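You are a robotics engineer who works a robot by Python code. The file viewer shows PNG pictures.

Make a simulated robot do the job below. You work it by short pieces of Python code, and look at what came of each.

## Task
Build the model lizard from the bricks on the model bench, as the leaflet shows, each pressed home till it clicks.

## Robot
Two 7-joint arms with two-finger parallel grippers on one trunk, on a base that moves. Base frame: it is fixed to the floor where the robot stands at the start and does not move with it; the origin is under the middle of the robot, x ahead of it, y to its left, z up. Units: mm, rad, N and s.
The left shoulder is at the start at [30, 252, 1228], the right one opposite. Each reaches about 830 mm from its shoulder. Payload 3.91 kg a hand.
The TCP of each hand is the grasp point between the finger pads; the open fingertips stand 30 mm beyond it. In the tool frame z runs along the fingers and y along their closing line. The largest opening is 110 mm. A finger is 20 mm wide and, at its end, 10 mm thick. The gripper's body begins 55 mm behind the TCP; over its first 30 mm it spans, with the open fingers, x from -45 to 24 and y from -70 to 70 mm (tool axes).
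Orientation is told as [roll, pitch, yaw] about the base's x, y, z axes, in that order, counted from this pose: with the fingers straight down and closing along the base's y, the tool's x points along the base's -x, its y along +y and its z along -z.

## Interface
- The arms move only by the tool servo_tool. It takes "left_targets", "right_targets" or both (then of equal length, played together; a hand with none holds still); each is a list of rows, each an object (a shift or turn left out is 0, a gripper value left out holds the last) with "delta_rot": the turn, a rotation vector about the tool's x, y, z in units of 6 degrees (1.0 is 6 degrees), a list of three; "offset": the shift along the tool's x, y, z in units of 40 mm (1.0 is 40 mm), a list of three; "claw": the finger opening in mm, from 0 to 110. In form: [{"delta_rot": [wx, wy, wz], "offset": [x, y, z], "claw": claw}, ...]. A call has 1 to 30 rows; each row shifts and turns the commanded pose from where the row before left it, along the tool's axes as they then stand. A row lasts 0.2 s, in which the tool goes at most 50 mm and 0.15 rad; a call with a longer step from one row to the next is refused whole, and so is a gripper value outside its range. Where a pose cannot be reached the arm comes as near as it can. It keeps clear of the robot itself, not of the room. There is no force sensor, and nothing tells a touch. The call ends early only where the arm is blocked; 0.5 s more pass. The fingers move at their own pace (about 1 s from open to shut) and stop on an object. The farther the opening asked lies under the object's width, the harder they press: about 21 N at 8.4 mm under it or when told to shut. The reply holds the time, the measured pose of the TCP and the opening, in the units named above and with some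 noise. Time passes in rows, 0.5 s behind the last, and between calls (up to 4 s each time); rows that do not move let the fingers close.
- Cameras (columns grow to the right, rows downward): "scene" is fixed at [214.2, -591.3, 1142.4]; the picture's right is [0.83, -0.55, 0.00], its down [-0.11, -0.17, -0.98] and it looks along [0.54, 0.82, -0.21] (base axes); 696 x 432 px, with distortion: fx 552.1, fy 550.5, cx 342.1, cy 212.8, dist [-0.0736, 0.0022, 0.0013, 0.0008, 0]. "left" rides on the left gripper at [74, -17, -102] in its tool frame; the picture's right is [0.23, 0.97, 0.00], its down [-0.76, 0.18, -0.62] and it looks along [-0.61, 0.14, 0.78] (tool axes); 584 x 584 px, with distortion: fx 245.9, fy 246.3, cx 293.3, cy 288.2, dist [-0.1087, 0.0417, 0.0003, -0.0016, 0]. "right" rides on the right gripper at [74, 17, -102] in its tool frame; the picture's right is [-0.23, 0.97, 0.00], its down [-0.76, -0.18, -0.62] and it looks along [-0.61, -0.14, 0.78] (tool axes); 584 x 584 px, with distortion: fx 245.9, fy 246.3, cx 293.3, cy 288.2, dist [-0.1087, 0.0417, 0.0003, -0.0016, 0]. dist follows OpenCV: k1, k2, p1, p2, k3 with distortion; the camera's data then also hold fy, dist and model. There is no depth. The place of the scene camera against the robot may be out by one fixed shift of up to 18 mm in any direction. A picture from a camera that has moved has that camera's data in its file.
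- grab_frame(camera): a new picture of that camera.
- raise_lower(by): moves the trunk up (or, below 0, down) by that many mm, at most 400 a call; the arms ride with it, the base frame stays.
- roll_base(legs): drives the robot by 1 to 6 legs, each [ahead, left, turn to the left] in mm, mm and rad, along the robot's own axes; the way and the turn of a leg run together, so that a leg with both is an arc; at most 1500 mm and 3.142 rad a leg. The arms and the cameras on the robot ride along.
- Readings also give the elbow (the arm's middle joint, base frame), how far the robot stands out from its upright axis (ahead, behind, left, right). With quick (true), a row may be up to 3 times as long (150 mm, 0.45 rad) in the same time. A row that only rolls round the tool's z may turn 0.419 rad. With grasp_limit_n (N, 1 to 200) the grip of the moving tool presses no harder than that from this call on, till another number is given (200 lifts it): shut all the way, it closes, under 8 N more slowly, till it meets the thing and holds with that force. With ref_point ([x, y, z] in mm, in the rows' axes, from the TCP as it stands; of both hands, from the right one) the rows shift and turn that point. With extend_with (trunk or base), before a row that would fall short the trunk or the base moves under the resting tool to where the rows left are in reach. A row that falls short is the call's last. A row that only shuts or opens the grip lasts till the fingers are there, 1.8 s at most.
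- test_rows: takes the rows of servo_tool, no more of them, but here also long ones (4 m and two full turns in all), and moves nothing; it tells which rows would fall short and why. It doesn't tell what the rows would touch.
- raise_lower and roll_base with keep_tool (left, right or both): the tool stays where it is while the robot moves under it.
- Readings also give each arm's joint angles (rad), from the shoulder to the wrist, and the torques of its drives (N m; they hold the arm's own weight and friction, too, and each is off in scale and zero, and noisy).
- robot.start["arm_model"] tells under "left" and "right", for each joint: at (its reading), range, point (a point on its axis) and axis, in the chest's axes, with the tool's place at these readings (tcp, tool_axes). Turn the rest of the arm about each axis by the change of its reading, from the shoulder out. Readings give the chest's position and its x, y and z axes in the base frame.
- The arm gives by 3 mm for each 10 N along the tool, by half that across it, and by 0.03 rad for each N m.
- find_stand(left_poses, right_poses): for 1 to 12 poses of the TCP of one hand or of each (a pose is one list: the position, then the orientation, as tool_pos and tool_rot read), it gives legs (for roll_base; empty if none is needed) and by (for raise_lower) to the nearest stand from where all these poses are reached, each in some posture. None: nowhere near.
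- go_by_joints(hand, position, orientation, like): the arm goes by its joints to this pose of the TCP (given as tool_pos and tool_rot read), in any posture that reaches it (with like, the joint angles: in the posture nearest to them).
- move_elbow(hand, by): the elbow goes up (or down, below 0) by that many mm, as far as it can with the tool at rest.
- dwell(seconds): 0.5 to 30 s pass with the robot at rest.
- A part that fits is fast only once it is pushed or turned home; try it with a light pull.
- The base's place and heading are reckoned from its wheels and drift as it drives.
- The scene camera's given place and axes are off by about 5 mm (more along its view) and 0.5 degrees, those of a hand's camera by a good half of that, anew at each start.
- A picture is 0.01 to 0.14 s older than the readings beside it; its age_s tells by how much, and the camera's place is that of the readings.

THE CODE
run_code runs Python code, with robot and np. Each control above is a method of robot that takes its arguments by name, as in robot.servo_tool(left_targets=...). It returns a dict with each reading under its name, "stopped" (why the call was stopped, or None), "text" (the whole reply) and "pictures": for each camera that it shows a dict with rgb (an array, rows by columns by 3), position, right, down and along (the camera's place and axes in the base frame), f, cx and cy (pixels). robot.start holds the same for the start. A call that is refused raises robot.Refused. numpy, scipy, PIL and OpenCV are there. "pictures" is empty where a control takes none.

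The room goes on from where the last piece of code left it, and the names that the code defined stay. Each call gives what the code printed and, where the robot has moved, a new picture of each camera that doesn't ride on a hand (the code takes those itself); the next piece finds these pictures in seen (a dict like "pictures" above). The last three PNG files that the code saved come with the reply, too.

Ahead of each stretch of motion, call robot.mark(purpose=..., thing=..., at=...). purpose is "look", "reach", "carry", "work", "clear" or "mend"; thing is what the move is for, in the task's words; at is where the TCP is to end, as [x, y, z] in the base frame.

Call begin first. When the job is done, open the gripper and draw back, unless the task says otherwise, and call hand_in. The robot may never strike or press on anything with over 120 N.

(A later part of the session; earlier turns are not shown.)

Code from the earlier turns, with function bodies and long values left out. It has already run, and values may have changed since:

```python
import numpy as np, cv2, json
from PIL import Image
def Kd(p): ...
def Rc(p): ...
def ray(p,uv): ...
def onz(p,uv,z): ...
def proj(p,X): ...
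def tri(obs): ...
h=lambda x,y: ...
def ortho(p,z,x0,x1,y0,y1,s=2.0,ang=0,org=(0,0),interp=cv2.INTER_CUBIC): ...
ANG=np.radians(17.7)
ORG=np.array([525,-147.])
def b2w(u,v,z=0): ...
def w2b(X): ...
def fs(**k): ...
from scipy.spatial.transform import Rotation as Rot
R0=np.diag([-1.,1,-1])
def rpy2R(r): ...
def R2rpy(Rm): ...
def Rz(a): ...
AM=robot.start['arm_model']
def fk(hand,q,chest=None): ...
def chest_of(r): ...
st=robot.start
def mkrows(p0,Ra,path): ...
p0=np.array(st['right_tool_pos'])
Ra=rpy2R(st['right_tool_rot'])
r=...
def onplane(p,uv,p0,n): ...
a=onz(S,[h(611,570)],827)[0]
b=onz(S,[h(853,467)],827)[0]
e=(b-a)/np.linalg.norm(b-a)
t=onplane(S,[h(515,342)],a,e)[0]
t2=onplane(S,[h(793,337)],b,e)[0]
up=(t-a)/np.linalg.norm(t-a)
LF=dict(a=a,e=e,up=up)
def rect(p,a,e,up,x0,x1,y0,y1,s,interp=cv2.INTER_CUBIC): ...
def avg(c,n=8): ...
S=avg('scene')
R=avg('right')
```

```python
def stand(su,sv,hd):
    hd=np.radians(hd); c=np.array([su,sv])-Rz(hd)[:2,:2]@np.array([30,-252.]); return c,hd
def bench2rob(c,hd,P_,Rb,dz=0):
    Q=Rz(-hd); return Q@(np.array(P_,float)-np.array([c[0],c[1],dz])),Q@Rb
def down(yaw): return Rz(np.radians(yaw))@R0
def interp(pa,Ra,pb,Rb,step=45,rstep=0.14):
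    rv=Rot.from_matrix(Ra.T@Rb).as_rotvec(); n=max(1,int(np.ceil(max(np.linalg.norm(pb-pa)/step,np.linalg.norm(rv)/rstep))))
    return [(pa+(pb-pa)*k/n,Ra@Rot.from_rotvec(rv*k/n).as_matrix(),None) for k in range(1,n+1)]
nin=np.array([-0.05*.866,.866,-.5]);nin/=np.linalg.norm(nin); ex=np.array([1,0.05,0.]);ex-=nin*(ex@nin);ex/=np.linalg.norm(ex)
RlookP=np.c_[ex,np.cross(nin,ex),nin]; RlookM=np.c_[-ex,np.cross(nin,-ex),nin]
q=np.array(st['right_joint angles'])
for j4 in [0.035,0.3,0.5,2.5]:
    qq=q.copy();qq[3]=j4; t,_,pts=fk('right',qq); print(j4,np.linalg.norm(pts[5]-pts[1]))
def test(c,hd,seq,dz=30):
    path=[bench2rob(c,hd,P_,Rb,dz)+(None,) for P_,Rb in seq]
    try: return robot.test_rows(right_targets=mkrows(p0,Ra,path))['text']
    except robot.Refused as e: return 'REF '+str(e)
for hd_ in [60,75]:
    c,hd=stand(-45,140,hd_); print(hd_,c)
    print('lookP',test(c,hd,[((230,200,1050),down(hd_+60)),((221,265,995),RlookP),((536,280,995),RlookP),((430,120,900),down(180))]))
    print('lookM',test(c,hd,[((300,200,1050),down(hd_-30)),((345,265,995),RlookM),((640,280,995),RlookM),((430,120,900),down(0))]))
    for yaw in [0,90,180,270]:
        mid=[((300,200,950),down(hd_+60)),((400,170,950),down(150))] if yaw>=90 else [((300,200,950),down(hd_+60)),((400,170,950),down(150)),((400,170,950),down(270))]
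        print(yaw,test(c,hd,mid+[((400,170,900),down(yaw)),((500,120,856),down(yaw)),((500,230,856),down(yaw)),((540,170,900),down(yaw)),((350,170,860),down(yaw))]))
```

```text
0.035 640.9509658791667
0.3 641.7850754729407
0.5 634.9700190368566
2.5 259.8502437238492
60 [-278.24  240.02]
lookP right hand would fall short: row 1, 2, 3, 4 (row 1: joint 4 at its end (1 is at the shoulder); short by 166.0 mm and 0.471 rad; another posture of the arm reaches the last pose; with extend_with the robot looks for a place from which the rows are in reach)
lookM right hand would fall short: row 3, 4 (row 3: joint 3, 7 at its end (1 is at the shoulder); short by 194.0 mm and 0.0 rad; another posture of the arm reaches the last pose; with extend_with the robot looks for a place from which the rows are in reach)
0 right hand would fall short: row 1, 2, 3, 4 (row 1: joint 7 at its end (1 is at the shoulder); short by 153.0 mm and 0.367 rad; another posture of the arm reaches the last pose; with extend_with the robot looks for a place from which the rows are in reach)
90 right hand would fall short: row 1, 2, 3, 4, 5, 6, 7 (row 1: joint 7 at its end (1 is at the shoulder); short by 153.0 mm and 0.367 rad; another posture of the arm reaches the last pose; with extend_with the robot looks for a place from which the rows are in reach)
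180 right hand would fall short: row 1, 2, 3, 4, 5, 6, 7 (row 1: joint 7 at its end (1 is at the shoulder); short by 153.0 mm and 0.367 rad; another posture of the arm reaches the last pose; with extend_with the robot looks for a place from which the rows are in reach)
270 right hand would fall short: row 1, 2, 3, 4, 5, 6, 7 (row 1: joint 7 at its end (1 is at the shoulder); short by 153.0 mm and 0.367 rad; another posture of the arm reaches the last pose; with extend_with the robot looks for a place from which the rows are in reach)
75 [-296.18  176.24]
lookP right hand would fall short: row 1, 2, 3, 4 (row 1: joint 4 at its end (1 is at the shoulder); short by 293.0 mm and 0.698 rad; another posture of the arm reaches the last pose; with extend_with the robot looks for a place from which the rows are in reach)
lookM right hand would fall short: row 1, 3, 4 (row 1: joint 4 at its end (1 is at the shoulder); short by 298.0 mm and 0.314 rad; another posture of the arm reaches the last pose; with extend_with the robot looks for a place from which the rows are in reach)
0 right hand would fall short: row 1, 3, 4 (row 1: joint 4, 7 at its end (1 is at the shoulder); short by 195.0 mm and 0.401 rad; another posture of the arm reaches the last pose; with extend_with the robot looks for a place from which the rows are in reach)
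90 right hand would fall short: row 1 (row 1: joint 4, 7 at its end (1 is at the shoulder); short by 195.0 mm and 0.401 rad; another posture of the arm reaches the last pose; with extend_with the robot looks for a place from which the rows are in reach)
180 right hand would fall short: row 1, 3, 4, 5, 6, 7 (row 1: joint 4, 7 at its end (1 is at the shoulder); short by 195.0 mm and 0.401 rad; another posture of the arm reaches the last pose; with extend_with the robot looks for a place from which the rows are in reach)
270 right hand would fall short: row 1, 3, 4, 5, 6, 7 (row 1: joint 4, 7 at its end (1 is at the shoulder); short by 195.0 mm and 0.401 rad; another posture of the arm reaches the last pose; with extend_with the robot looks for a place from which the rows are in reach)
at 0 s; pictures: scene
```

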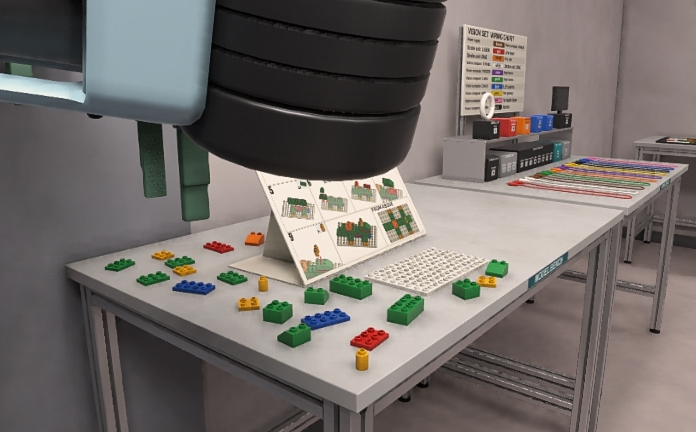

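```python
def fkJ(hand,q,chest):
    m=AM[hand]; Rm=np.eye(3); t=np.zeros(3); pts=[];ax=[]
    for i in range(7):
        p=np.array(m['point'][i]); a=np.array(m['axis'][i]); a=a/np.linalg.norm(a)
        pts.append(Rm@p+t); ax.append(Rm@a)
        Ri=cv2.Rodrigues(a*(q[i]-m['at'][i]))[0]
        t=t+Rm@(p-Ri@p); Rm=Rm@Ri
    cp,cR=chest
    tcp=cR@(Rm@np.array(m['tcp'])+t)+cp; Rt=cR@Rm@np.array(m['tool_axes']).T
    pts=np.array(pts)@cR.T+cp; ax=np.array(ax)@cR.T
    J=np.r_[np.cross(ax,tcp-pts).T,ax.T]
    return tcp,Rt,pts,J
RNG=np.array(AM['right']['range'])
def ik(pt,Rt,q0,chest,hand='right',it=40,w=0.0):
    q=np.array(q0,float)
    for i in range(it):
        p,Rm,pts,J=fkJ(hand,q,chest)
        e=np.r_[(pt-p)/300,cv2.Rodrigues(Rt@Rm.T)[0].ravel()]
        J=J.copy();J[:3]/=300
        Ji=J.T@np.linalg.inv(J@J.T+1e-4*np.eye(6))
        dq=Ji@e
        if w>0 and i<it-6:
            mid=RNG.mean(1);hw=(RNG[:,1]-RNG[:,0])/2; x=(q-mid)/hw
            dq+=(np.eye(7)-Ji@J)@(-w*x**5/hw)
        n=np.abs(dq).max()
        if n>0.3: dq*=0.3/n
        q=np.clip(q+dq,RNG[:,0],RNG[:,1])
        if n<1e-4: break
    return q,np.linalg.norm(e[:3])*300,np.linalg.norm(e[3:]),pts
def follow(c,hd,seq,q0,dz=30,show=True):
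    ch=(np.array([c[0],c[1],dz])+Rz(hd)@chest_of(st)[0],Rz(hd)@chest_of(st)[1])
    q=np.array(q0);p,Rm,_,_=fkJ('right',q,ch)
    for P_,Rb in seq:
        worst=0
        for pp,RR,_ in interp(p,Rm,np.array(P_,float),Rb,40,0.2):
            q,e1,e2,pts=ik(pp,RR,q,ch,w=0.3,it=14); worst=max(worst,e1+300*e2)
        p,Rm=np.array(P_,float),Rb
        if show: print(P_,'q',q,'err %.0f worst %.0f'%(e1+300*e2,worst),'elbow',pts[3].round())
    return q
for hd_ in [45,75]:
    c,hd=stand(-45,140,hd_); print(hd_,c)
    follow(c,hd,[((250,330,1080),down(hd_-70)),((300,250,1050),down(-60)),((300,200,1020),down(-170)),((221,265,995),RlookP),((536,280,995),RlookP),((430,120,900),down(180)),((430,120,900),down(90)),((430,120,900),down(200)),((430,120,900),down(270)),((430,120,900),down(0)),((250,230,920),down(0)),((140,500,900),down(0)),((170,625,856),down(-30)),((102,288,856),down(-30)),((133,159,856),down(-30))],st['right_joint angles'])
    print()
    follow(c,hd,[((250,330,1080),down(hd_-70)),((345,265,995),RlookM),((640,280,995),RlookM),((430,120,900),down(0))],st['right_joint angles'])
```

```text
45 [-244.4   296.98]
(250, 330, 1080) q [ 1.93  1.24 -1.64  2.18 -1.53  1.57 -0.98] err 0 worst 0 elbow [ 267.   22. 1270.]
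(300, 250, 1050) q [ 1.77  1.48 -1.57  2.13 -1.61  1.53 -0.66] err 0 worst 0 elbow [ 230.  -50. 1255.]
(300, 200, 1020) q [ 1.43  1.63 -1.34  2.17 -1.65  1.41  1.16] err 0 worst 0 elbow [ 200.  -88. 1261.]
(221, 265, 995) q [ 1.64  1.86 -2.06  2.27 -0.47  0.27 -0.13] err 0 worst 0 elbow [ 136. -141. 1258.]
(536, 280, 995) q [ 1.38  1.17 -1.47  0.79 -0.33  1.12 -0.16] err 0 worst 0 elbow [ 265.   34. 1192.]
(430, 120, 900) q [ 1.34  1.49 -1.56  1.53 -1.59  1.09  0.82] err 0 worst 0 elbow [ 222.  -58. 1233.]
(430, 120, 900) q [ 1.15  1.49 -1.36  1.53 -1.6   1.1   2.39] err 0 worst 0 elbow [ 221.  -60. 1229.]
(430, 120, 900) q [ 1.05  1.49 -1.24  1.53 -1.61  1.11  0.47] err 0 worst 0 elbow [ 220.  -61. 1227.]
(430, 120, 900) q [ 1.    1.49 -1.19  1.53 -1.62  1.12 -0.75] err 0 worst 0 elbow [ 220.  -61. 1226.]
(430, 120, 900) q [ 0.97  1.49 -1.16  1.53 -1.62  1.12 -2.32] err 0 worst 0 elbow [ 220.  -61. 1225.]
(250, 230, 920) q [ 0.93  1.47 -1.15  2.21 -1.93  1.25 -1.57] err 0 worst 0 elbow [ 221.  -58. 1218.]
(140, 500, 900) q [ 1.43  0.58 -1.59  1.83 -1.96  1.43 -1.08] err 0 worst 0 elbow [ 258.  220. 1144.]
(170, 625, 856) q [ 1.47  0.2  -1.65  1.14 -1.84  1.29 -0.85] err 0 worst 0 elbow [ 201.  332. 1138.]
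(102, 288, 856) q [ 1.22  1.09 -1.77  2.37 -2.33  1.29 -0.42] err 0 worst 0 elbow [ 255.   41. 1150.]
(133, 159, 856) q [ 0.91  1.55 -1.64  2.44 -2.44  1.01 -0.68] err 0 worst 0 elbow [ 204.  -80. 1228.]

(250, 330, 1080) q [ 1.93  1.24 -1.64  2.18 -1.53  1.57 -0.98] err 0 worst 0 elbow [ 267.   22. 1270.]
(345, 265, 995) q [ 2.07  1.71 -2.31  1.85 -0.43  0.57 -3.  ] err 64 worst 64 elbow [ 178. -108. 1235.]
(640, 280, 995) q [ 1.34  0.86 -0.47  0.33 -1.3   1.56 -2.89] err 195 worst 195 elbow [ 285.  152. 1208.]
(430, 120, 900) q [ 0.59  1.46 -0.73  1.53 -1.66  1.17 -2.33] err 0 worst 160 elbow [ 215.  -65. 1213.]
75 [-296.18  176.24]
(250, 330, 1080) q [ 1.66  1.76 -1.38  2.18 -1.53  1.57 -1.5 ] err 0 worst 0 elbow [ 267.   22. 1270.]
(300, 250, 1050) q [ 1.28  2.03 -1.28  2.13 -1.48  1.26 -0.66] err 0 worst 0 elbow [ 229.  -37. 1330.]
(300, 200, 1020) q [ 1.06  2.16 -1.34  2.17 -1.45  0.99  1.15] err 0 worst 0 elbow [ 208.  -43. 1376.]
(221, 265, 995) q [ 1.84  2.42 -2.21  2.27 -0.72  0.32  0.1 ] err 0 worst 0 elbow [ 123. -148. 1239.]
(536, 280, 995) q [ 1.55  1.6  -2.16  0.79  0.34  1.12 -0.42] err 0 worst 0 elbow [ 279.   62. 1239.]
(430, 120, 900) q [ 0.56  1.9  -1.42  1.53 -0.88  0.58  0.59] err 0 worst 0 elbow [ 263.   37. 1336.]
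(430, 120, 900) q [ 0.13  1.94 -1.19  1.53 -0.51  0.48  1.91] err 0 worst 0 elbow [ 270.   79. 1351.]
(430, 120, 900) q [ 0.52  1.9  -1.4   1.53 -0.85  0.57  0.22] err 0 worst 0 elbow [ 264.   41. 1338.]
(430, 120, 900) q [ 0.65  1.9  -1.48  1.52 -0.94  0.61 -0.95] err 0 worst 0 elbow [ 262.   30. 1332.]
(430, 120, 900) q [ 0.85  1.9  -1.59  1.53 -1.06  0.67 -2.46] err 0 worst 0 elbow [ 257.   13. 1323.]
(250, 230, 920) q [ 0.59  1.94 -1.2   2.21 -1.8   0.69 -1.37] err 0 worst 0 elbow [ 259.   38. 1351.]
(140, 500, 900) q [ 1.06  1.02 -1.09  1.83 -1.99  1.48 -1.1 ] err 0 worst 0 elbow [ 254.  216. 1131.]
(170, 625, 856) q [ 1.32  0.68 -1.33  1.14 -1.9   1.33 -0.86] err 0 worst 0 elbow [ 198.  329. 1129.]
(102, 288, 856) q [ 0.91  1.46 -1.51  2.37 -2.32  1.09 -0.21] err 0 worst 0 elbow [ 282.   95. 1207.]
(133, 159, 856) q [ 0.63  1.78 -1.64  2.44 -2.67  0.72 -0.12] err 0 worst 0 elbow [ 271.   38. 1294.]

(250, 330, 1080) q [ 1.66  1.76 -1.38  2.18 -1.53  1.57 -1.5 ] err 0 worst 0 elbow [ 267.   22. 1270.]
(345, 265, 995) q [ 2.18  2.35 -2.14  1.85 -0.87  0.72 -2.87] err 0 worst 0 elbow [ 149. -117. 1169.]
(640, 280, 995) q [ 2.97  1.76 -2.57  0.15 -1.1   1.44 -3.  ] err 345 worst 345 elbow [ 274.   57. 1203.]
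(430, 120, 900) q [ 1.6   1.96 -2.    1.53 -1.43  0.93 -2.33] err 0 worst 362 elbow [ 236.  -40. 1270.]
at 0 s; pictures: none, as the robot has not moved
```

```python
L=avg('left')
l1=robot.grab_frame(camera='left')['pictures']['left']; l2=robot.grab_frame(camera='left')['pictures']['left']
print('noise',np.std(l1['rgb'].astype(float)-l2['rgb'])/1.414)
g=L['rgb'].astype(float).mean(2); print(g[322:345,255].round(), g[240:256,300].round())
g=R['rgb'].astype(float).mean(2); print(g[312:335,345].round())
ca=Image.fromarray(L['rgb']).crop((170,230,430,350)).resize((1560,720),Image.BICUBIC); ca.save('a.png')
print('cabinet',w2b(onz(R,[h(250,418),h(363,540)],0)),w2b(onz(L,[h(28,240),h(150,425)],0)))
print('knees',[tri([(L,h(465,135)),(R,h(555,88))])], proj(R,[[214,-591,0],[214,-591,500],[214,-591,1000]]))
def standL(su,sv,hd):
    hd=np.radians(hd); c=np.array([su,sv])-Rz(hd)[:2,:2]@np.array([30,252.]); return c,hd
def lfdist(P_):
    # distance of bench-frame points to the leaflet sheet
    a_=np.array([222,280,825.]);e_=np.array([1,.03,0]);u_=np.array([-.015,.5,.866])
    d=np.array(P_).reshape(-1,3)-a_; s=np.clip(d@e_,0,440);t=np.clip(d@u_,0,320)
    return np.linalg.norm(d-s[:,None]*e_-t[:,None]*u_,axis=1)
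def followL(c,hd,seq,q0,dz=30):
    ch=(np.array([c[0],c[1],dz])+Rz(hd)@chest_of(st)[0],Rz(hd)@chest_of(st)[1])
    q=np.array(q0);p,Rm,_,_=fkJ('left',q,ch); print('start',p)
    for P_,Rb in seq:
        worst=0
        for pp,RR,_ in interp(p,Rm,np.array(P_,float),Rb,40,0.2):
            q,e1,e2,pts=ik(pp,RR,q,ch,hand='left',w=0.15,it=14); worst=max(worst,e1+300*e2)
        p,Rm=np.array(P_,float),Rb
        print(P_,'q',q,'err %.0f worst %.0f'%(e1+300*e2,worst),'elbow',pts[3].round(),'clear %.0f'%lfdist(np.linspace(pts[3],pts[5],10)).min())
c,hd=standL(-45,140,-45); print(c)
def pitched(yaw,pitch): return Rot.from_rotvec(np.array([1,0,0])*np.radians(pitch)).as_matrix()@down(yaw)
followL(c,hd,[((345,250,995),pitched(0,50)),((600,250,995),pitched(0,50)),((430,120,900),down(0)),((430,120,900),down(90)),((430,120,900),down(0)),((430,120,900),down(-90)),((430,120,900),down(-180)),((430,120,900),down(-90)),((430,120,900),down(0)),((220,200,920),down(0)),((140,300,900),down(0)),((140,500,900),down(0)),((170,625,856),down(0)),((281,585,856),down(0)),((360,558,856),down(0)),((140,560,900),down(0)),((102,288,856),down(-30)),((133,159,856),down(-30))],st['left_joint angles'])
```

```text
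noise 3.4372186262718345
[205. 182. 117.  48.  23.  23.  24.  24.  24.  25.  24.  24.  24.  25.  25.  25.  25.  25.  25.  24.  24.  23.  22.] [101.  91.  86.  85.  85.  93. 127. 163. 178. 179. 178. 178. 177. 177. 178. 178.]
[219. 221. 223. 224. 224. 226. 227. 194.  87.  28.  32.  34.  33.  34.  34.  34.  34.  33.  33.  33.  33.  34.  34.]
cabinet [[-296.58 -825.81]
 [ 125.67 -852.27]] [[-282.4  -840.02]
 [ 123.86 -860.51]]
knees [(array([ 110.31, -106.5 ,   55.67]), [array([-0.8, -2.5]), array([1.5, 2.3])])] [[  172.64   119.97]
 [   90.86   133.05]
 [-1902.12   -16.57]]
[-244.4   -16.98]
start [  48.58  -77.75 1193.98]
(345, 250, 995) q [ 1.59  1.56 -1.77  1.92  1.09 -1.98  1.19] err 0 worst 23 elbow [ 213.  353. 1244.] clear 167
(600, 250, 995) q [ 1.54  0.73 -1.7   0.05  1.   -1.48  0.23] err 24 worst 24 elbow [ 283.  147. 1194.] clear 301
(430, 120, 900) q [ 2.97 -0.4  -0.94  0.03  1.71 -2.01 -3.  ] err 1490 worst 1656 elbow [ -76.  -44. 1535.] clear 713
(430, 120, 900) q [ 2.97 -0.4  -0.99  0.03  1.66 -2.01 -3.  ] err 1146 worst 1577 elbow [ -76.  -45. 1535.] clear 713
(430, 120, 900) q [ 2.97 -0.4  -0.96  0.03  1.67 -2.01 -3.  ] err 1496 worst 1581 elbow [ -76.  -45. 1535.] clear 713
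(430, 120, 900) q [ 2.97 -0.4  -0.48  0.03  2.13 -2.01 -3.  ] err 1846 worst 2035 elbow [ -73.  -33. 1543.] clear 709
(430, 120, 900) q [ 2.97 -0.4  -1.02  0.03  1.56 -2.01 -3.  ] err 1412 worst 1955 elbow [ -75.  -46. 1534.] clear 713
(430, 120, 900) q [ 2.97 -0.4  -0.47  0.03  2.1  -2.01 -3.  ] err 1863 worst 1974 elbow [ -73.  -33. 1543.] clear 709
(430, 120, 900) q [ 2.97 -0.4  -1.13  0.03  1.4  -1.86 -3.  ] err 1575 worst 1811 elbow [ -75.  -49. 1532.] clear 714
(220, 200, 920) q [ 2.97 -0.4  -0.75  0.03  1.77 -1.84 -3.  ] err 1463 worst 1627 elbow [ -76.  -40. 1538.] clear 712
(140, 300, 900) q [ 2.97 -0.4  -0.75  0.03  1.76 -1.82 -3.  ] err 1521 worst 1631 elbow [ -76.  -40. 1538.] clear 712
(140, 500, 900) q [ 2.97 -0.4  -0.86  0.03  1.64 -2.01 -3.  ] err 1616 worst 1730 elbow [ -76.  -42. 1537.] clear 712
(170, 625, 856) q [ 2.97 -0.4  -0.81  0.03  1.67 -2.01 -3.  ] err 1730 worst 1850 elbow [ -76.  -41. 1538.] clear 712
(281, 585, 856) q [ 2.97 -0.4  -0.79  0.03  1.69 -1.63 -3.  ] err 1852 worst 1899 elbow [ -76.  -42. 1537.] clear 712
(360, 558, 856) q [ 2.97 -0.4  -1.09  0.03  1.39 -1.67 -3.  ] err 1887 worst 1887 elbow [ -75.  -48. 1533.] clear 714
(140, 560, 900) q [ 2.97 -0.4  -0.72  0.03  1.74 -2.   -3.  ] err 1637 worst 1852 elbow [ -75.  -39. 1539.] clear 711
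(102, 288, 856) q [ 2.97 -0.4  -0.9   0.03  1.54 -1.6  -3.  ] err 1773 worst 1785 elbow [ -76.  -44. 1536.] clear 713
(133, 159, 856) q [ 2.97 -0.4  -0.9   0.03  1.53 -1.61 -3.  ] err 1700 worst 1700 elbow [ -76.  -44. 1536.] clear 713
at 0 s; pictures: a.png
```

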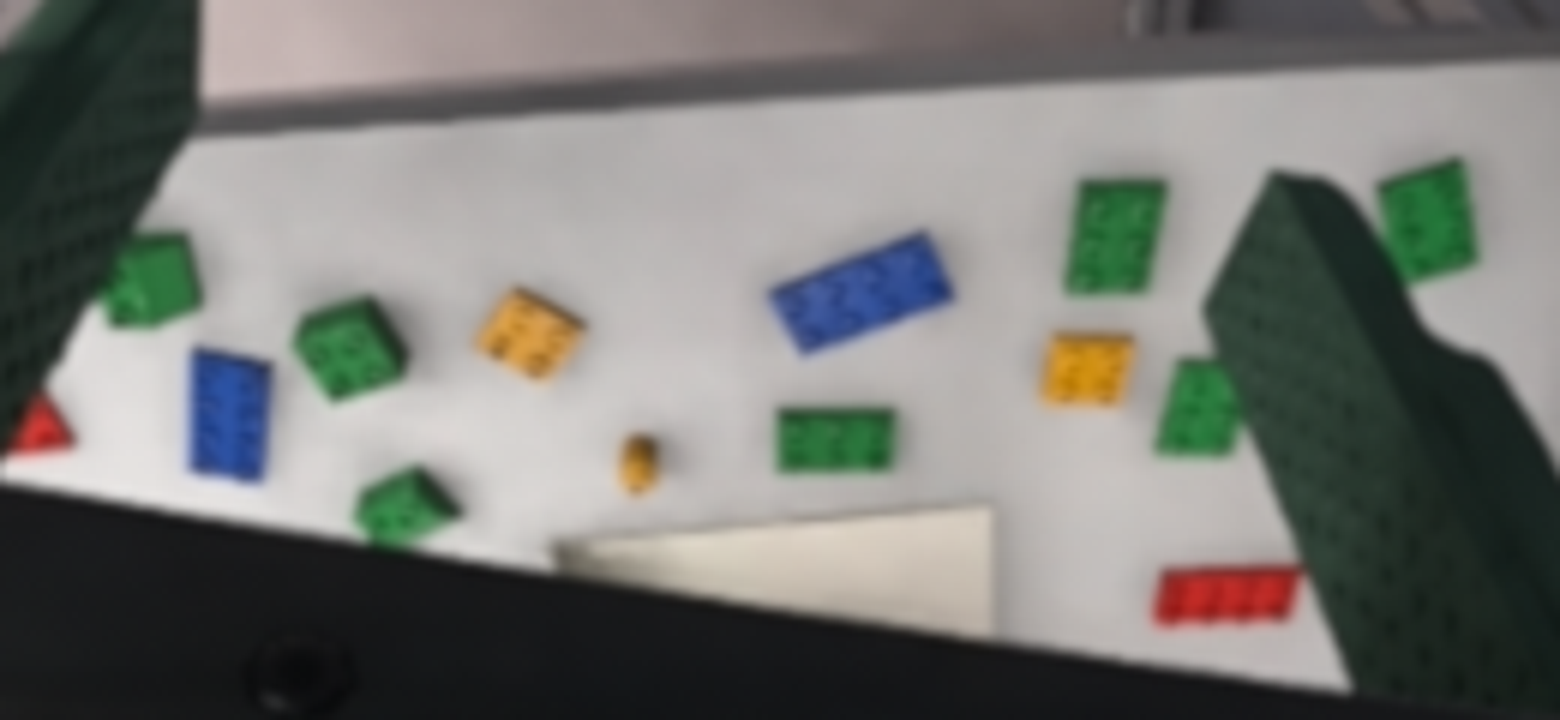

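```python
STATE=dict(st)
def upd(r):
    for k,v in r.items():
        if k not in('pictures','text'): STATE[k]=v
    return r
def leg_to(cw,hw):
    x,y,h0=STATE['robot x, y, heading']; th=hw-h0
    d=Rz(-h0)[:2,:2]@(np.array(cw[:2])-[x,y])
    if abs(th)>1e-4:
        A=np.array([[np.sin(th),-(1-np.cos(th))],[1-np.cos(th),np.sin(th)]])/th; d=np.linalg.solve(A,d)
    return [float(d[0]),float(d[1]),float(th)]
robot.mark(purpose='reach',thing='the bricks and the base plate on the model bench',at=[float(x) for x in b2w(49,-78,1194)])
r=upd(robot.raise_lower(by=30)); print(r['text'])
lg=leg_to(b2w(-305,25),ANG-np.radians(45)); print(lg,b2w(-305,25))
r=upd(robot.roll_base(legs=[lg])); print(r['text'])
L2=avg('left',4);R2=avg('right',4)
Image.fromarray(np.hstack([L2['rgb'],R2['rgb']])).save('a.png')
```

```text
time: 1.1
left_tool_pos: [251.1, 164.3, 1193.1]
left_tool_rot: [-0.001, 0.006, -0.001]
left_gripper_width: 110.2
left_joint angles: [1.756, 0.738, -1.122, 2.395, 1.969, -1.861, 1.724]
left_joint torques: [12.09, -1.29, 5.49, -1.37, 0.16, -0.2, -0.11]
left_elbow: [269.6, 455.7, 1282.1]
right_tool_pos: [349.3, -111.1, 1103.5]
right_tool_rot: [0.0, 0.005, -0.001]
right_gripper_width: 110.1
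right_joint angles: [1.48, 0.552, -1.203, 2.096, -1.614, 1.88, -1.641]
right_joint torques: [16.83, -0.71, 7.88, 0.92, 0.14, 0.08, 0.02]
right_elbow: [300.2, -402.3, 1200.4]
trunk travel left (down, up): [-511.0, 3.0]
robot x, y, heading: [-2.2, -0.1, -0.001]
stands out: [400.0, 280.0, 530.0, 474.0]
chest position: [-12.7, -0.5, 1260.1]
chest axes: [[0.9909, 0.0, -0.1347], [0.0, 1.0, 0.0001], [0.1347, -0.0001, 0.9909]]
[276.1701835317175, -157.0054192211026, -0.47547488579445196] [ 226.84 -215.91    0.  ]
time: 3.6
left_tool_pos: [531.9, -186.6, 1193.6]
left_tool_rot: [0.001, 0.004, -0.462]
left_gripper_width: 110.2
left_joint angles: [1.758, 0.738, -1.122, 2.398, 1.967, -1.861, 1.726]
left_joint torques: [12.03, -0.94, 5.5, -1.81, 0.13, -0.2, -0.11]
left_elbow: [677.1, 70.3, 1287.1]
right_tool_pos: [495.2, -476.3, 1102.7]
right_tool_rot: [0.0, 0.002, -0.46]
right_gripper_width: 110.1
right_joint angles: [1.48, 0.552, -1.203, 2.096, -1.616, 1.88, -1.639]
right_joint torques: [16.66, -0.49, 8.01, 1.24, 0.11, 0.01, -0.03]
right_elbow: [320.9, -716.4, 1202.0]
trunk travel left (down, up): [-511.0, 3.0]
robot x, y, heading: [233.2, -220.9, -0.459]
stands out: [399.0, 280.0, 530.0, 474.0]
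chest position: [221.5, -215.0, 1260.3]
chest axes: [[0.8875, -0.4409, -0.1338], [0.445, 0.8955, 0.0004], [0.1197, -0.0599, 0.991]]
at 4 s; pictures: scene, a.png
```

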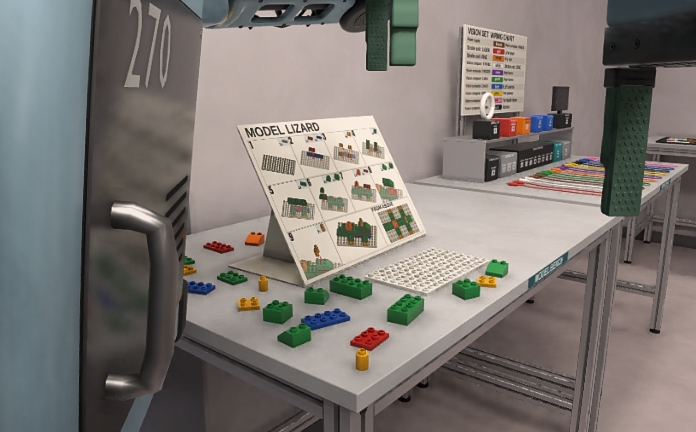

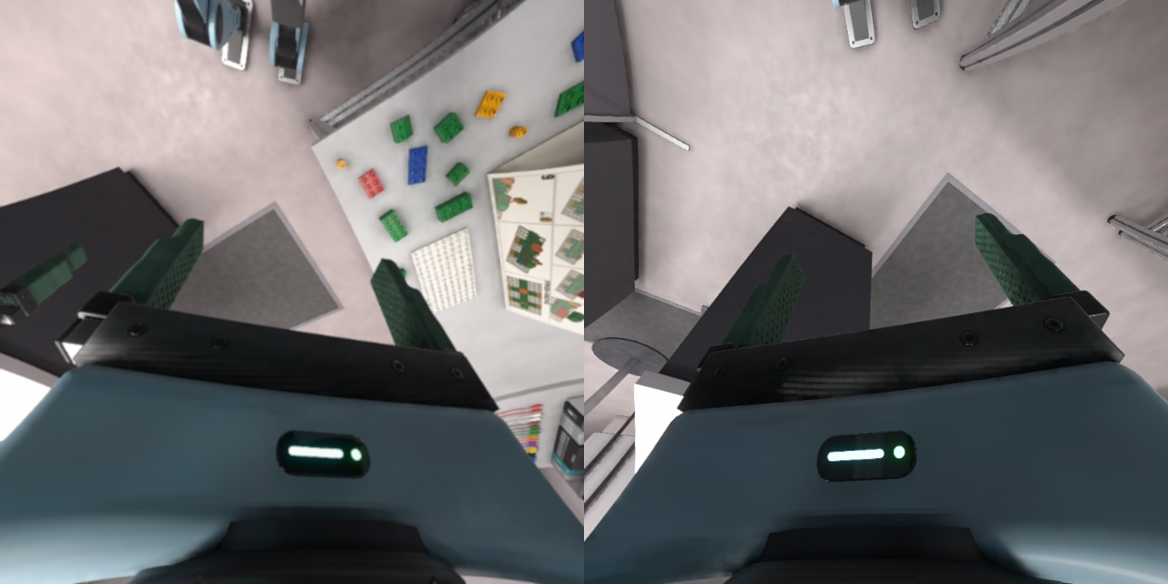

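```python
S2=avg('scene',16); L2=avg('left',12)
Image.fromarray(rect(S2,LF['a'],LF['e'],LF['up'],-20,470,-10,340,3.4,cv2.INTER_LANCZOS4)).save('a.png')
o=ortho(L2,826,-50,750,-50,600,s=2.0,ang=ANG,org=ORG)
for x in range(0,750,100):
    cv2.line(o,((x+50)*2,0),((x+50)*2,1300),(255,255,0),1); cv2.putText(o,str(x),((x+50)*2+2,12),0,0.45,(255,0,0),1)
for y in range(0,600,100):
    cv2.line(o,(0,(600-y)*2),(1600,(600-y)*2),(255,255,0),1); cv2.putText(o,str(y),(2,(600-y)*2-2),0,0.45,(255,0,0),1)
Image.fromarray(o).save('b.png')
```

```text
at 4 s; pictures: a.png, b.png
```

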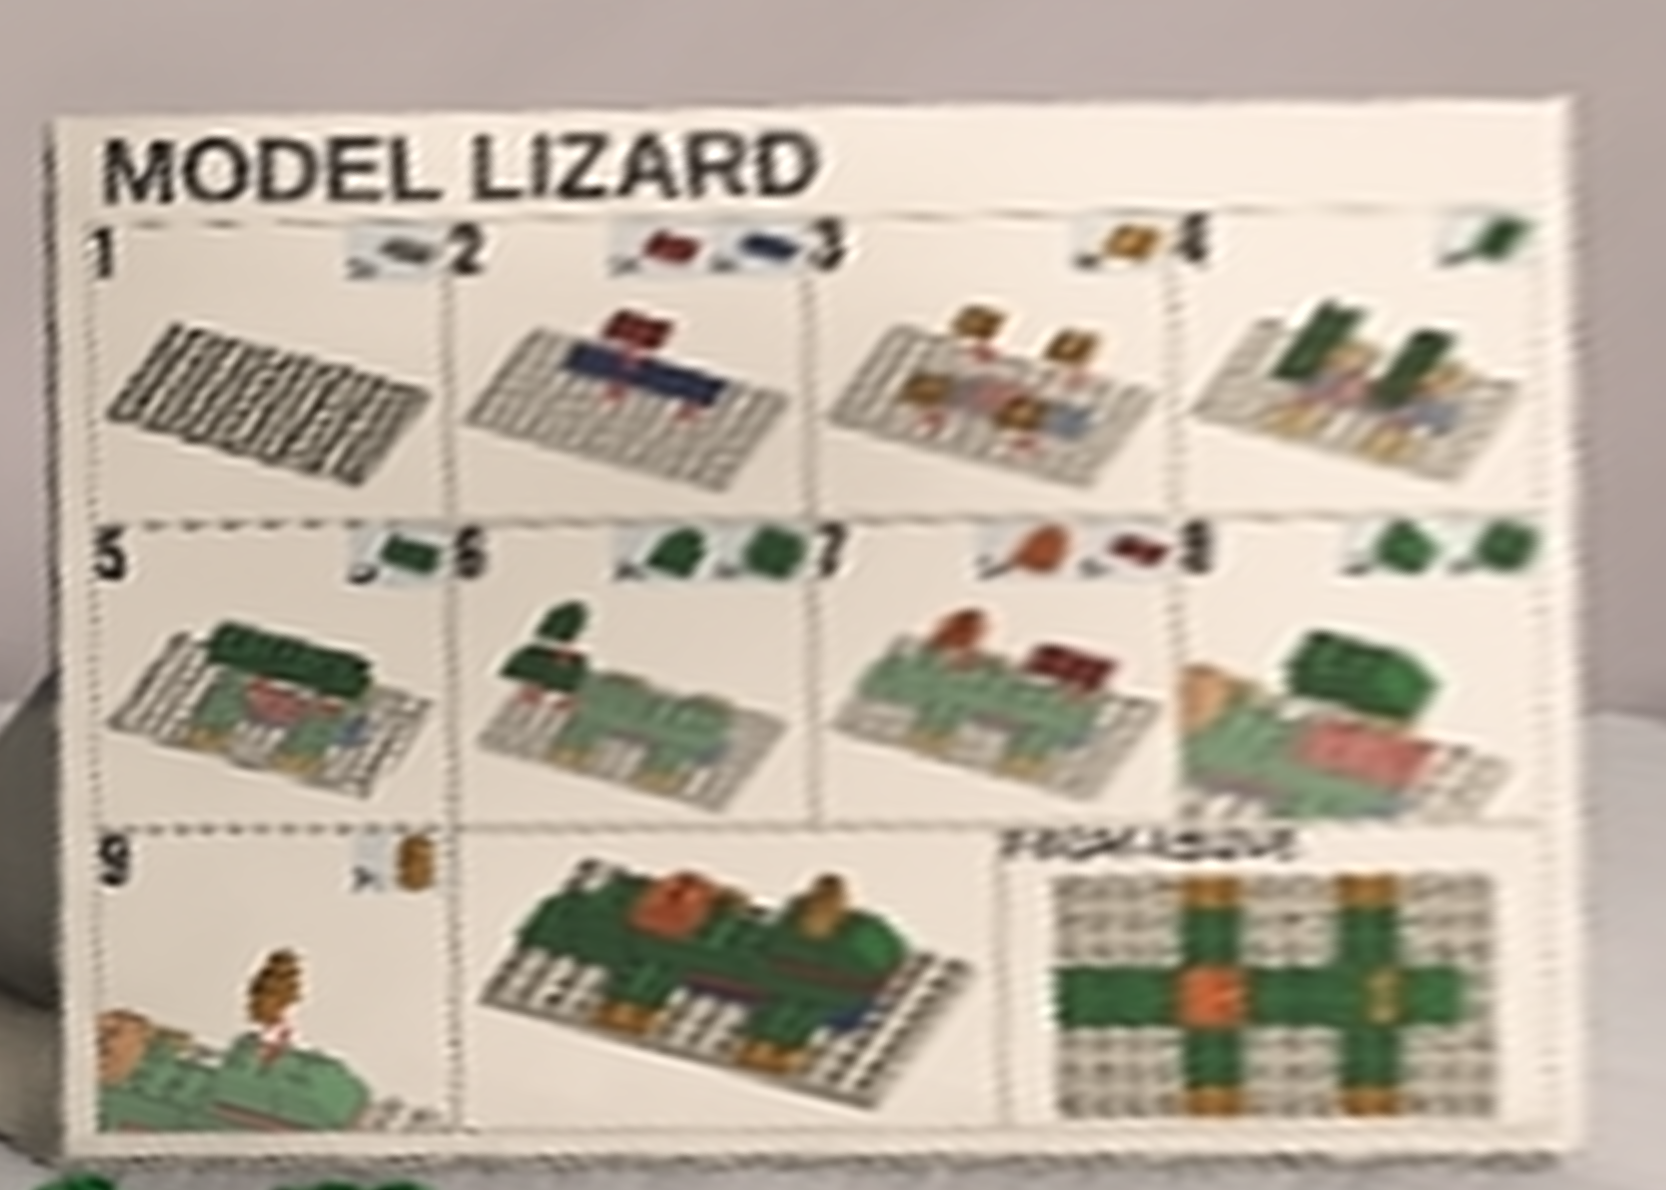

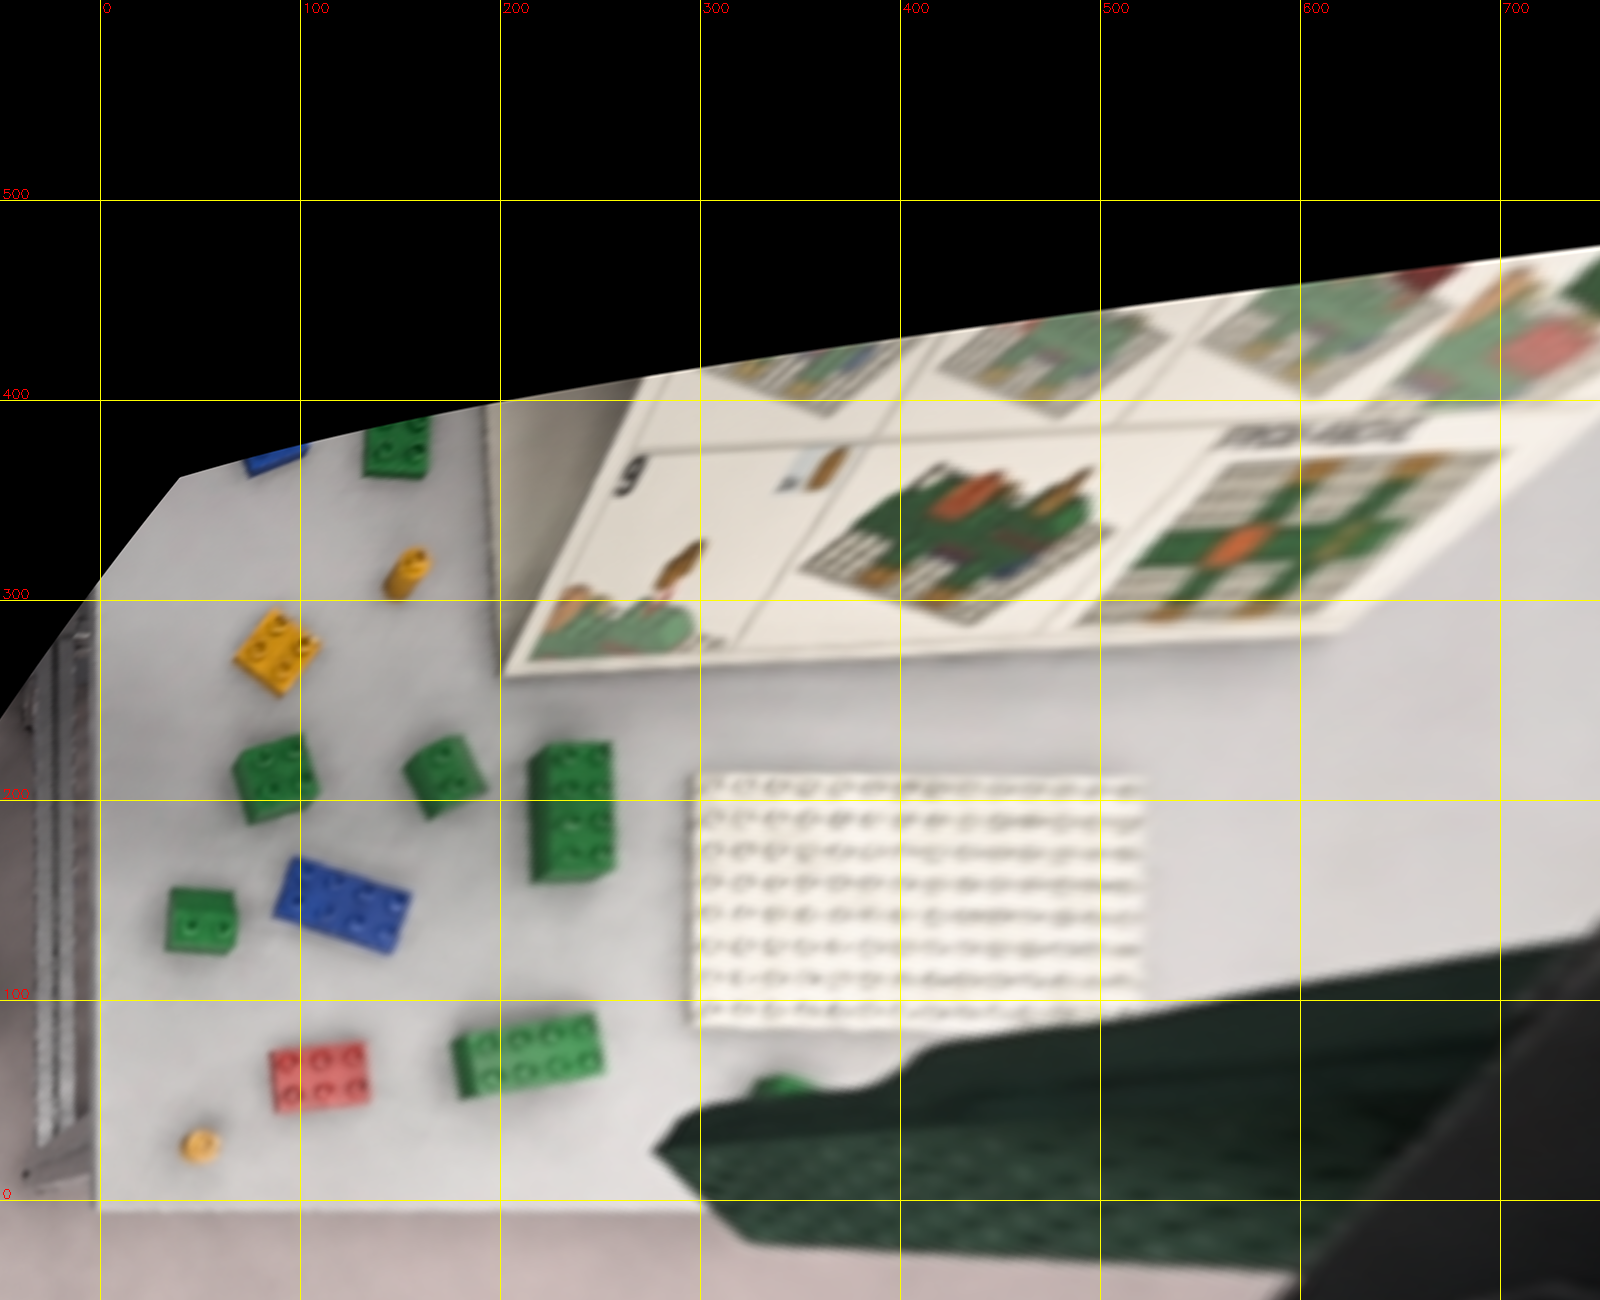

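```python
from scipy.spatial.transform import Slerp
from scipy.ndimage import gaussian_filter1d
RB=Rz(ANG); TB=np.r_[ORG,0]
def toB(p): return (np.array(p,float)-TB)@RB
def toW(p): return np.array(p,float)@RB.T+TB
def meas(r=None,hand='left'):
    r=r or STATE
    return toB(r[hand+'_tool_pos']),RB.T@rpy2R(r[hand+'_tool_rot'])
def camB(p):
    q=dict(p); q['position']=toB(p['position'])
    for k in['right','down','along']: q[k]=np.array(p[k])@RB
    return q
def chestB(): 
    cp,cR=chest_of(STATE); return toB(cp),RB.T@cR
def plan(p0,Ra,wps,vmax=42,wmax=0.135,rnd=25,acc=0.34):
    # smooth path through waypoints [(p,R)], rounded corners, eased ends
    ps=[np.array(p0,float)]+[np.array(w[0],float) for w in wps]; Rs=[Ra]+[w[1] for w in wps]
    seg=[max(np.linalg.norm(ps[i+1]-ps[i])/vmax,np.linalg.norm(Rot.from_matrix(Rs[i].T@Rs[i+1]).as_rotvec())/wmax,1e-3) for i in range(len(wps))]
    T=np.r_[0,np.cumsum(seg)]; N=400; ts=np.linspace(0,T[-1],N)
    Pp=np.stack([np.interp(ts,T,[p[k] for p in ps]) for k in range(3)],1)
    sg=rnd/vmax*0.5/(T[-1]/N)
    if len(wps)>1 and sg>0.5:
        n=min(N-1,int(4*sg)+1)
        E=np.r_[2*Pp[0]-Pp[n:0:-1],Pp,2*Pp[-1]-Pp[-2:-n-2:-1]]
        Pp=gaussian_filter1d(E,sg,axis=0,mode='nearest')[n:n+N]; Pp[0]=ps[0];Pp[-1]=ps[-1]
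    sl=Slerp(T,Rot.from_matrix(np.array(Rs)))
    n=1
    while True:
        v=np.minimum(np.minimum(np.arange(1,n+1),np.arange(n,0,-1))*acc,1.0)
        if v.sum()>=T[-1]: break
        n+=1
    tt=np.minimum(np.cumsum(v)/v.sum()*T[-1],T[-1])
    return [(np.array([np.interp(t,ts,Pp[:,k]) for k in range(3)]),sl(t).as_matrix(),None) for t in tt]
def sim(path,q0=None,verbose=True):
    q=np.array(STATE['left_joint angles'] if q0 is None else q0); ch=chestB(); worst=0; cl=1e9; mg=1e9
    for pp,RR,_ in path:
        q,e1,e2,pts=ik(pp,RR,q,ch,hand='left',w=0,it=20); worst=max(worst,e1+300*e2)
        cl=min(cl,lfdist(np.linspace(pts[3],pts[5],10)).min()); mg=min(mg,np.minimum(q-RNG[:,0],RNG[:,1]-q).min())
    if verbose: print('q',q,'worst %.0f clear %.0f margin %.2f'%(worst,cl,mg),'elbow',pts[3].round())
    return q
LA=np.array([200,262,828.]); le=Rz(np.radians(3.1))@np.array([1.,0,0]); lup=Rz(np.radians(3.1))@np.array([0,.5,.866]); lin=np.cross(lup,le)
def lfdist(P_):
    d=np.array(P_).reshape(-1,3)-LA; s=np.clip(d@le,0,420);t=np.clip(d@lup,0,300)
    return np.linalg.norm(d-s[:,None]*le-t[:,None]*lup,axis=1)
CAM_T=np.array([74,-17,-102.])
pL,RL=meas(); LB=camB(L2); CAM_R=RL.T@Rc(LB); print(pL,RL.T@(LB['position']-pL),CAM_R)
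def lookpose(s,t,d,turn,dip=0):
    a=np.radians(turn); z=lin*np.cos(a)+le*np.sin(a); x=-le*np.cos(a)+lin*np.sin(a)
    Rm=Rot.from_rotvec(-le*np.radians(dip)).as_matrix()@np.c_[x,np.cross(z,x),z]
    cam=LA+s*le+t*lup-d*lin
    return cam-Rm@CAM_T,Rm
def fakecam(p,Rm):
    q=dict(LB); q['position']=p+Rm@CAM_T; M=Rm@CAM_R; q['right'],q['down'],q['along']=M.T; return q
HP=np.array([[x,y,z] for x in(-10,10) for y in(-70,70) for z in (30,)]+[[x,y,z] for x in(-45,24) for y in(-70,70) for z in(-55,-85)]+[[x,y,z] for x in(50,100) for y in(-45,15) for z in(-85,-130)],float)
looks=[lookpose(10,140,135,25,5),lookpose(115,140,135,25,5),lookpose(225,140,125,35,5)]
ims=[];q=None;pp,RR=pL,RL
for (p,Rm) in looks:
    print(p,'hand clear',lfdist(p+HP@Rm.T).min().round(),'low',(p+HP@Rm.T)[:,2].min().round())
    path=plan(pp,RR,[(p,Rm)]); print(len(path),min(lfdist(a+HP@b.T).min() for a,b,_ in path)); q=sim(path,q); pp,RR=p,Rm
    im=L2['rgb'].copy(); fc=fakecam(p,Rm)
    for s in [9,109,210,310,411]:
        uv=proj(fc,[LA+s*le+t*lup for t in np.linspace(8,262,20)]); cv2.polylines(im,[uv.round().astype(np.int32)],False,(255,0,0),1)
    for t in [8,92,177,262]:
        uv=proj(fc,[LA+s*le+t*lup for s in np.linspace(max(9,(fc['position']-LA)@le-20),411,20)]); cv2.polylines(im,[uv.round().astype(np.int32)],False,(255,0,0),1)
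    ims.append(im)
Image.fromarray(np.hstack(ims)).save('a.png')
print(robot.test_rows(left_targets=mkrows(pL,RL,[(p,Rm,None) for p,Rm in looks]))['text'])
```

```text
[  -5.47  -39.82 1193.6 ] [  75.52  -16.63 -102.22] [[ 0.23 -0.76 -0.61]
 [ 0.97  0.18  0.14]
 [ 0.   -0.62  0.78]]
[319.3  281.43 995.58] hand clear 35.0 low 920.0
14 35.183109850341935
q [ 1.76  1.47 -2.15  1.96  0.72 -1.9   1.2 ] worst 16 clear 148 margin 0.00 elbow [ 152.  389. 1244.]
[424.14 287.1  995.58] hand clear 35.0 low 920.0
5 35.183109850341914
q [ 1.75  1.32 -2.14  1.54  0.76 -1.68  1.  ] worst 0 clear 149 margin 0.13 elbow [ 177.  346. 1247.]
[ 543.34  285.78 1002.09] hand clear 46.0 low 927.0
5 36.37603117169835
q [ 1.66  1.11 -2.14  1.03  0.74 -1.3   0.83] worst 0 clear 170 margin 0.37 elbow [ 201.  283. 1235.]
code13:65: RuntimeWarning: invalid value encountered in cast
  uv=proj(fc,[LA+s*le+t*lup for s in np.linspace(max(9,(fc['position']-LA)@le-20),411,20)]); cv2.polylines(im,[uv.round().astype(np.int32)],False,(255,0,0),1)
every row is in reach
at 4 s; pictures: scene, a.png
```

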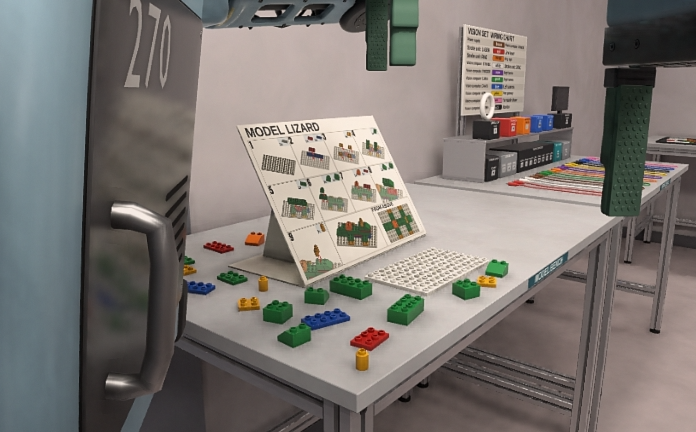

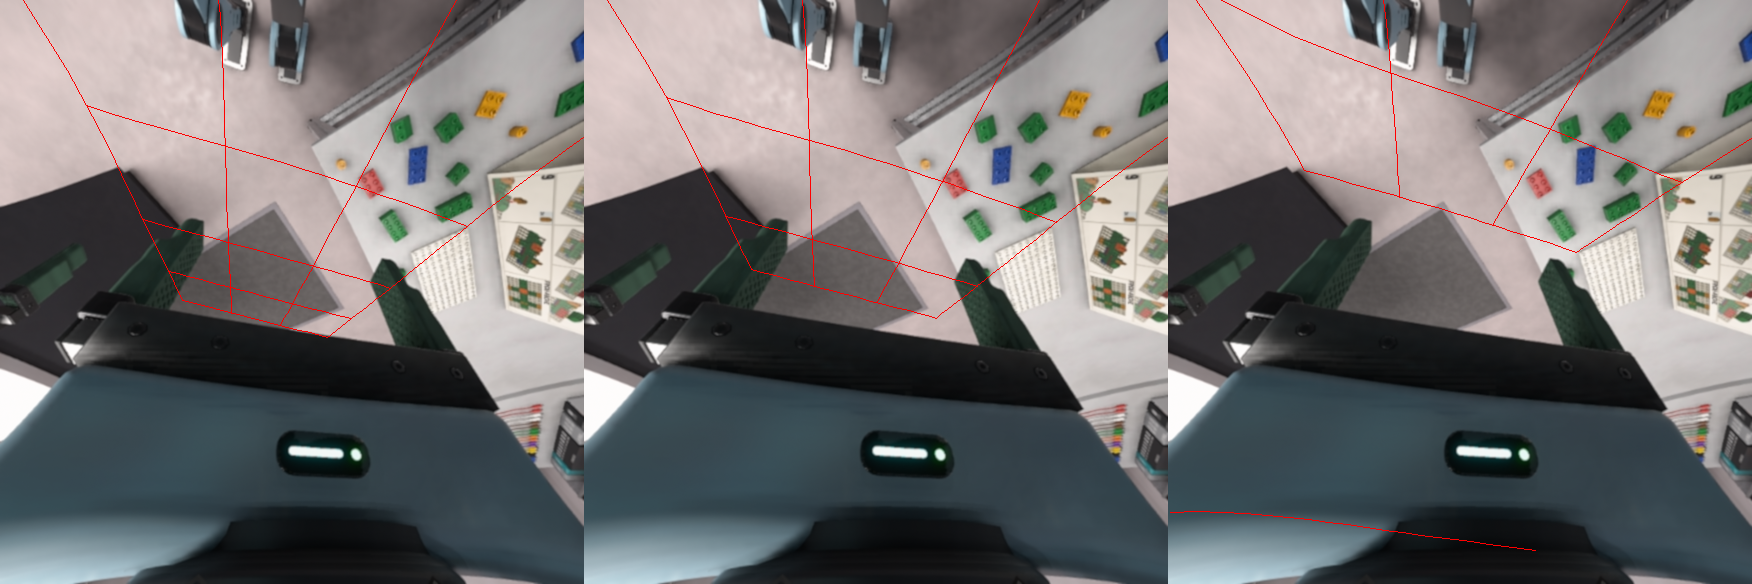

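```python
CMD=dict(p=pL.copy(),R=RL.copy(),claw=110.)
LOG=[]
def run(path,check=True,**kw):
    out=None
    for i in range(0,len(path),30):
        part=path[i:i+30]; rows=mkrows(CMD['p'],CMD['R'],part)
        if check:
            t=robot.test_rows(left_targets=rows)['text']
            if not t.startswith('every row'): print('NOT RUN:',t); raise RuntimeError('unreachable')
        out=upd(robot.servo_tool(left_targets=rows,**kw))
        CMD['p'],CMD['R']=np.array(part[-1][0],float),part[-1][1]
        for x in part:
            if x[2] is not None: CMD['claw']=x[2]
        p,Rm=meas(); LOG.append(dict(cmd=CMD['p'].copy(),cR=CMD['R'].copy(),p=p,R=Rm,q=STATE['left_joint angles'],tq=STATE['left_joint torques'],w=STATE['left_gripper_width'],t=STATE['time']))
        if out['stopped']: print('STOPPED',out['stopped']); raise RuntimeError('stopped')
    return out
def status():
    p,Rm=meas(); e=Rot.from_matrix(Rm@CMD['R'].T).as_rotvec()
    print('t %.1f'%STATE['time'],'tcp',p,'err',p-CMD['p'],'rot err mrad',(e*1000).round(1),'w',STATE['left_gripper_width'],'q',np.array(STATE['left_joint angles']),'tq',np.array(STATE['left_joint torques']),'elbow',toB(STATE['left_elbow']).round(),'chest',np.array(STATE['chest position']))
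def mark(purpose,thing,p): robot.mark(purpose=purpose,thing=thing,at=[round(float(x),1) for x in toW(p)])
def snap(n=8,c='left'):
    p=camB(avg(c,n)); p['tcp'],p['Rt']=meas(); p['w']=STATE['left_gripper_width']; p['cmd']=CMD['p'].copy(); p['cR']=CMD['R'].copy(); return p
def save(im,name,s=1):
    im=np.clip(im,0,255).astype(np.uint8)
    if s!=1: im=cv2.resize(im,None,fx=s,fy=s,interpolation=cv2.INTER_CUBIC)
    Image.fromarray(im).save(name)
p1,R1=lookpose(-5,140,148,25,8)
Rmid=Slerp([0,1],Rot.from_matrix(np.array([RL,R1])))(0.5).as_matrix()
path=plan(pL,RL,[(np.array([240,130,1070.]),Rmid),(p1,R1)],rnd=120); sim(path); print(len(path),min(lfdist(a+HP@b.T).min() for a,b,_ in path))
mark('look','the leaflet',p1)
r=run(path); status()
K1=snap(16); save(K1['rgb'],'a.png',2)
save(rect(K1,LA,le,lup,-10,240,-10,300,4),'b.png')
```

```text
q [ 1.28  1.49 -1.62  2.03  0.71 -1.95  1.21] worst 1 clear 142 margin 0.00 elbow [ 146.  396. 1233.]
14 44.20604217178719
t 6.8 tcp [302.27 268.93 999.4 ] err [-2.72  0.74  0.42] rot err mrad [-3.9 -0.7 -0.8] w 110.2 q [ 1.36  1.49 -1.71  2.03  0.72 -1.94  1.22] tq [ 7.16  5.44  6.26  1.27 -0.49 -0.71 -0.16] elbow [ 145.  395. 1237.] chest [ 221.1 -214.7 1262.2]
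at 7 s; pictures: scene, a.png, b.png
```

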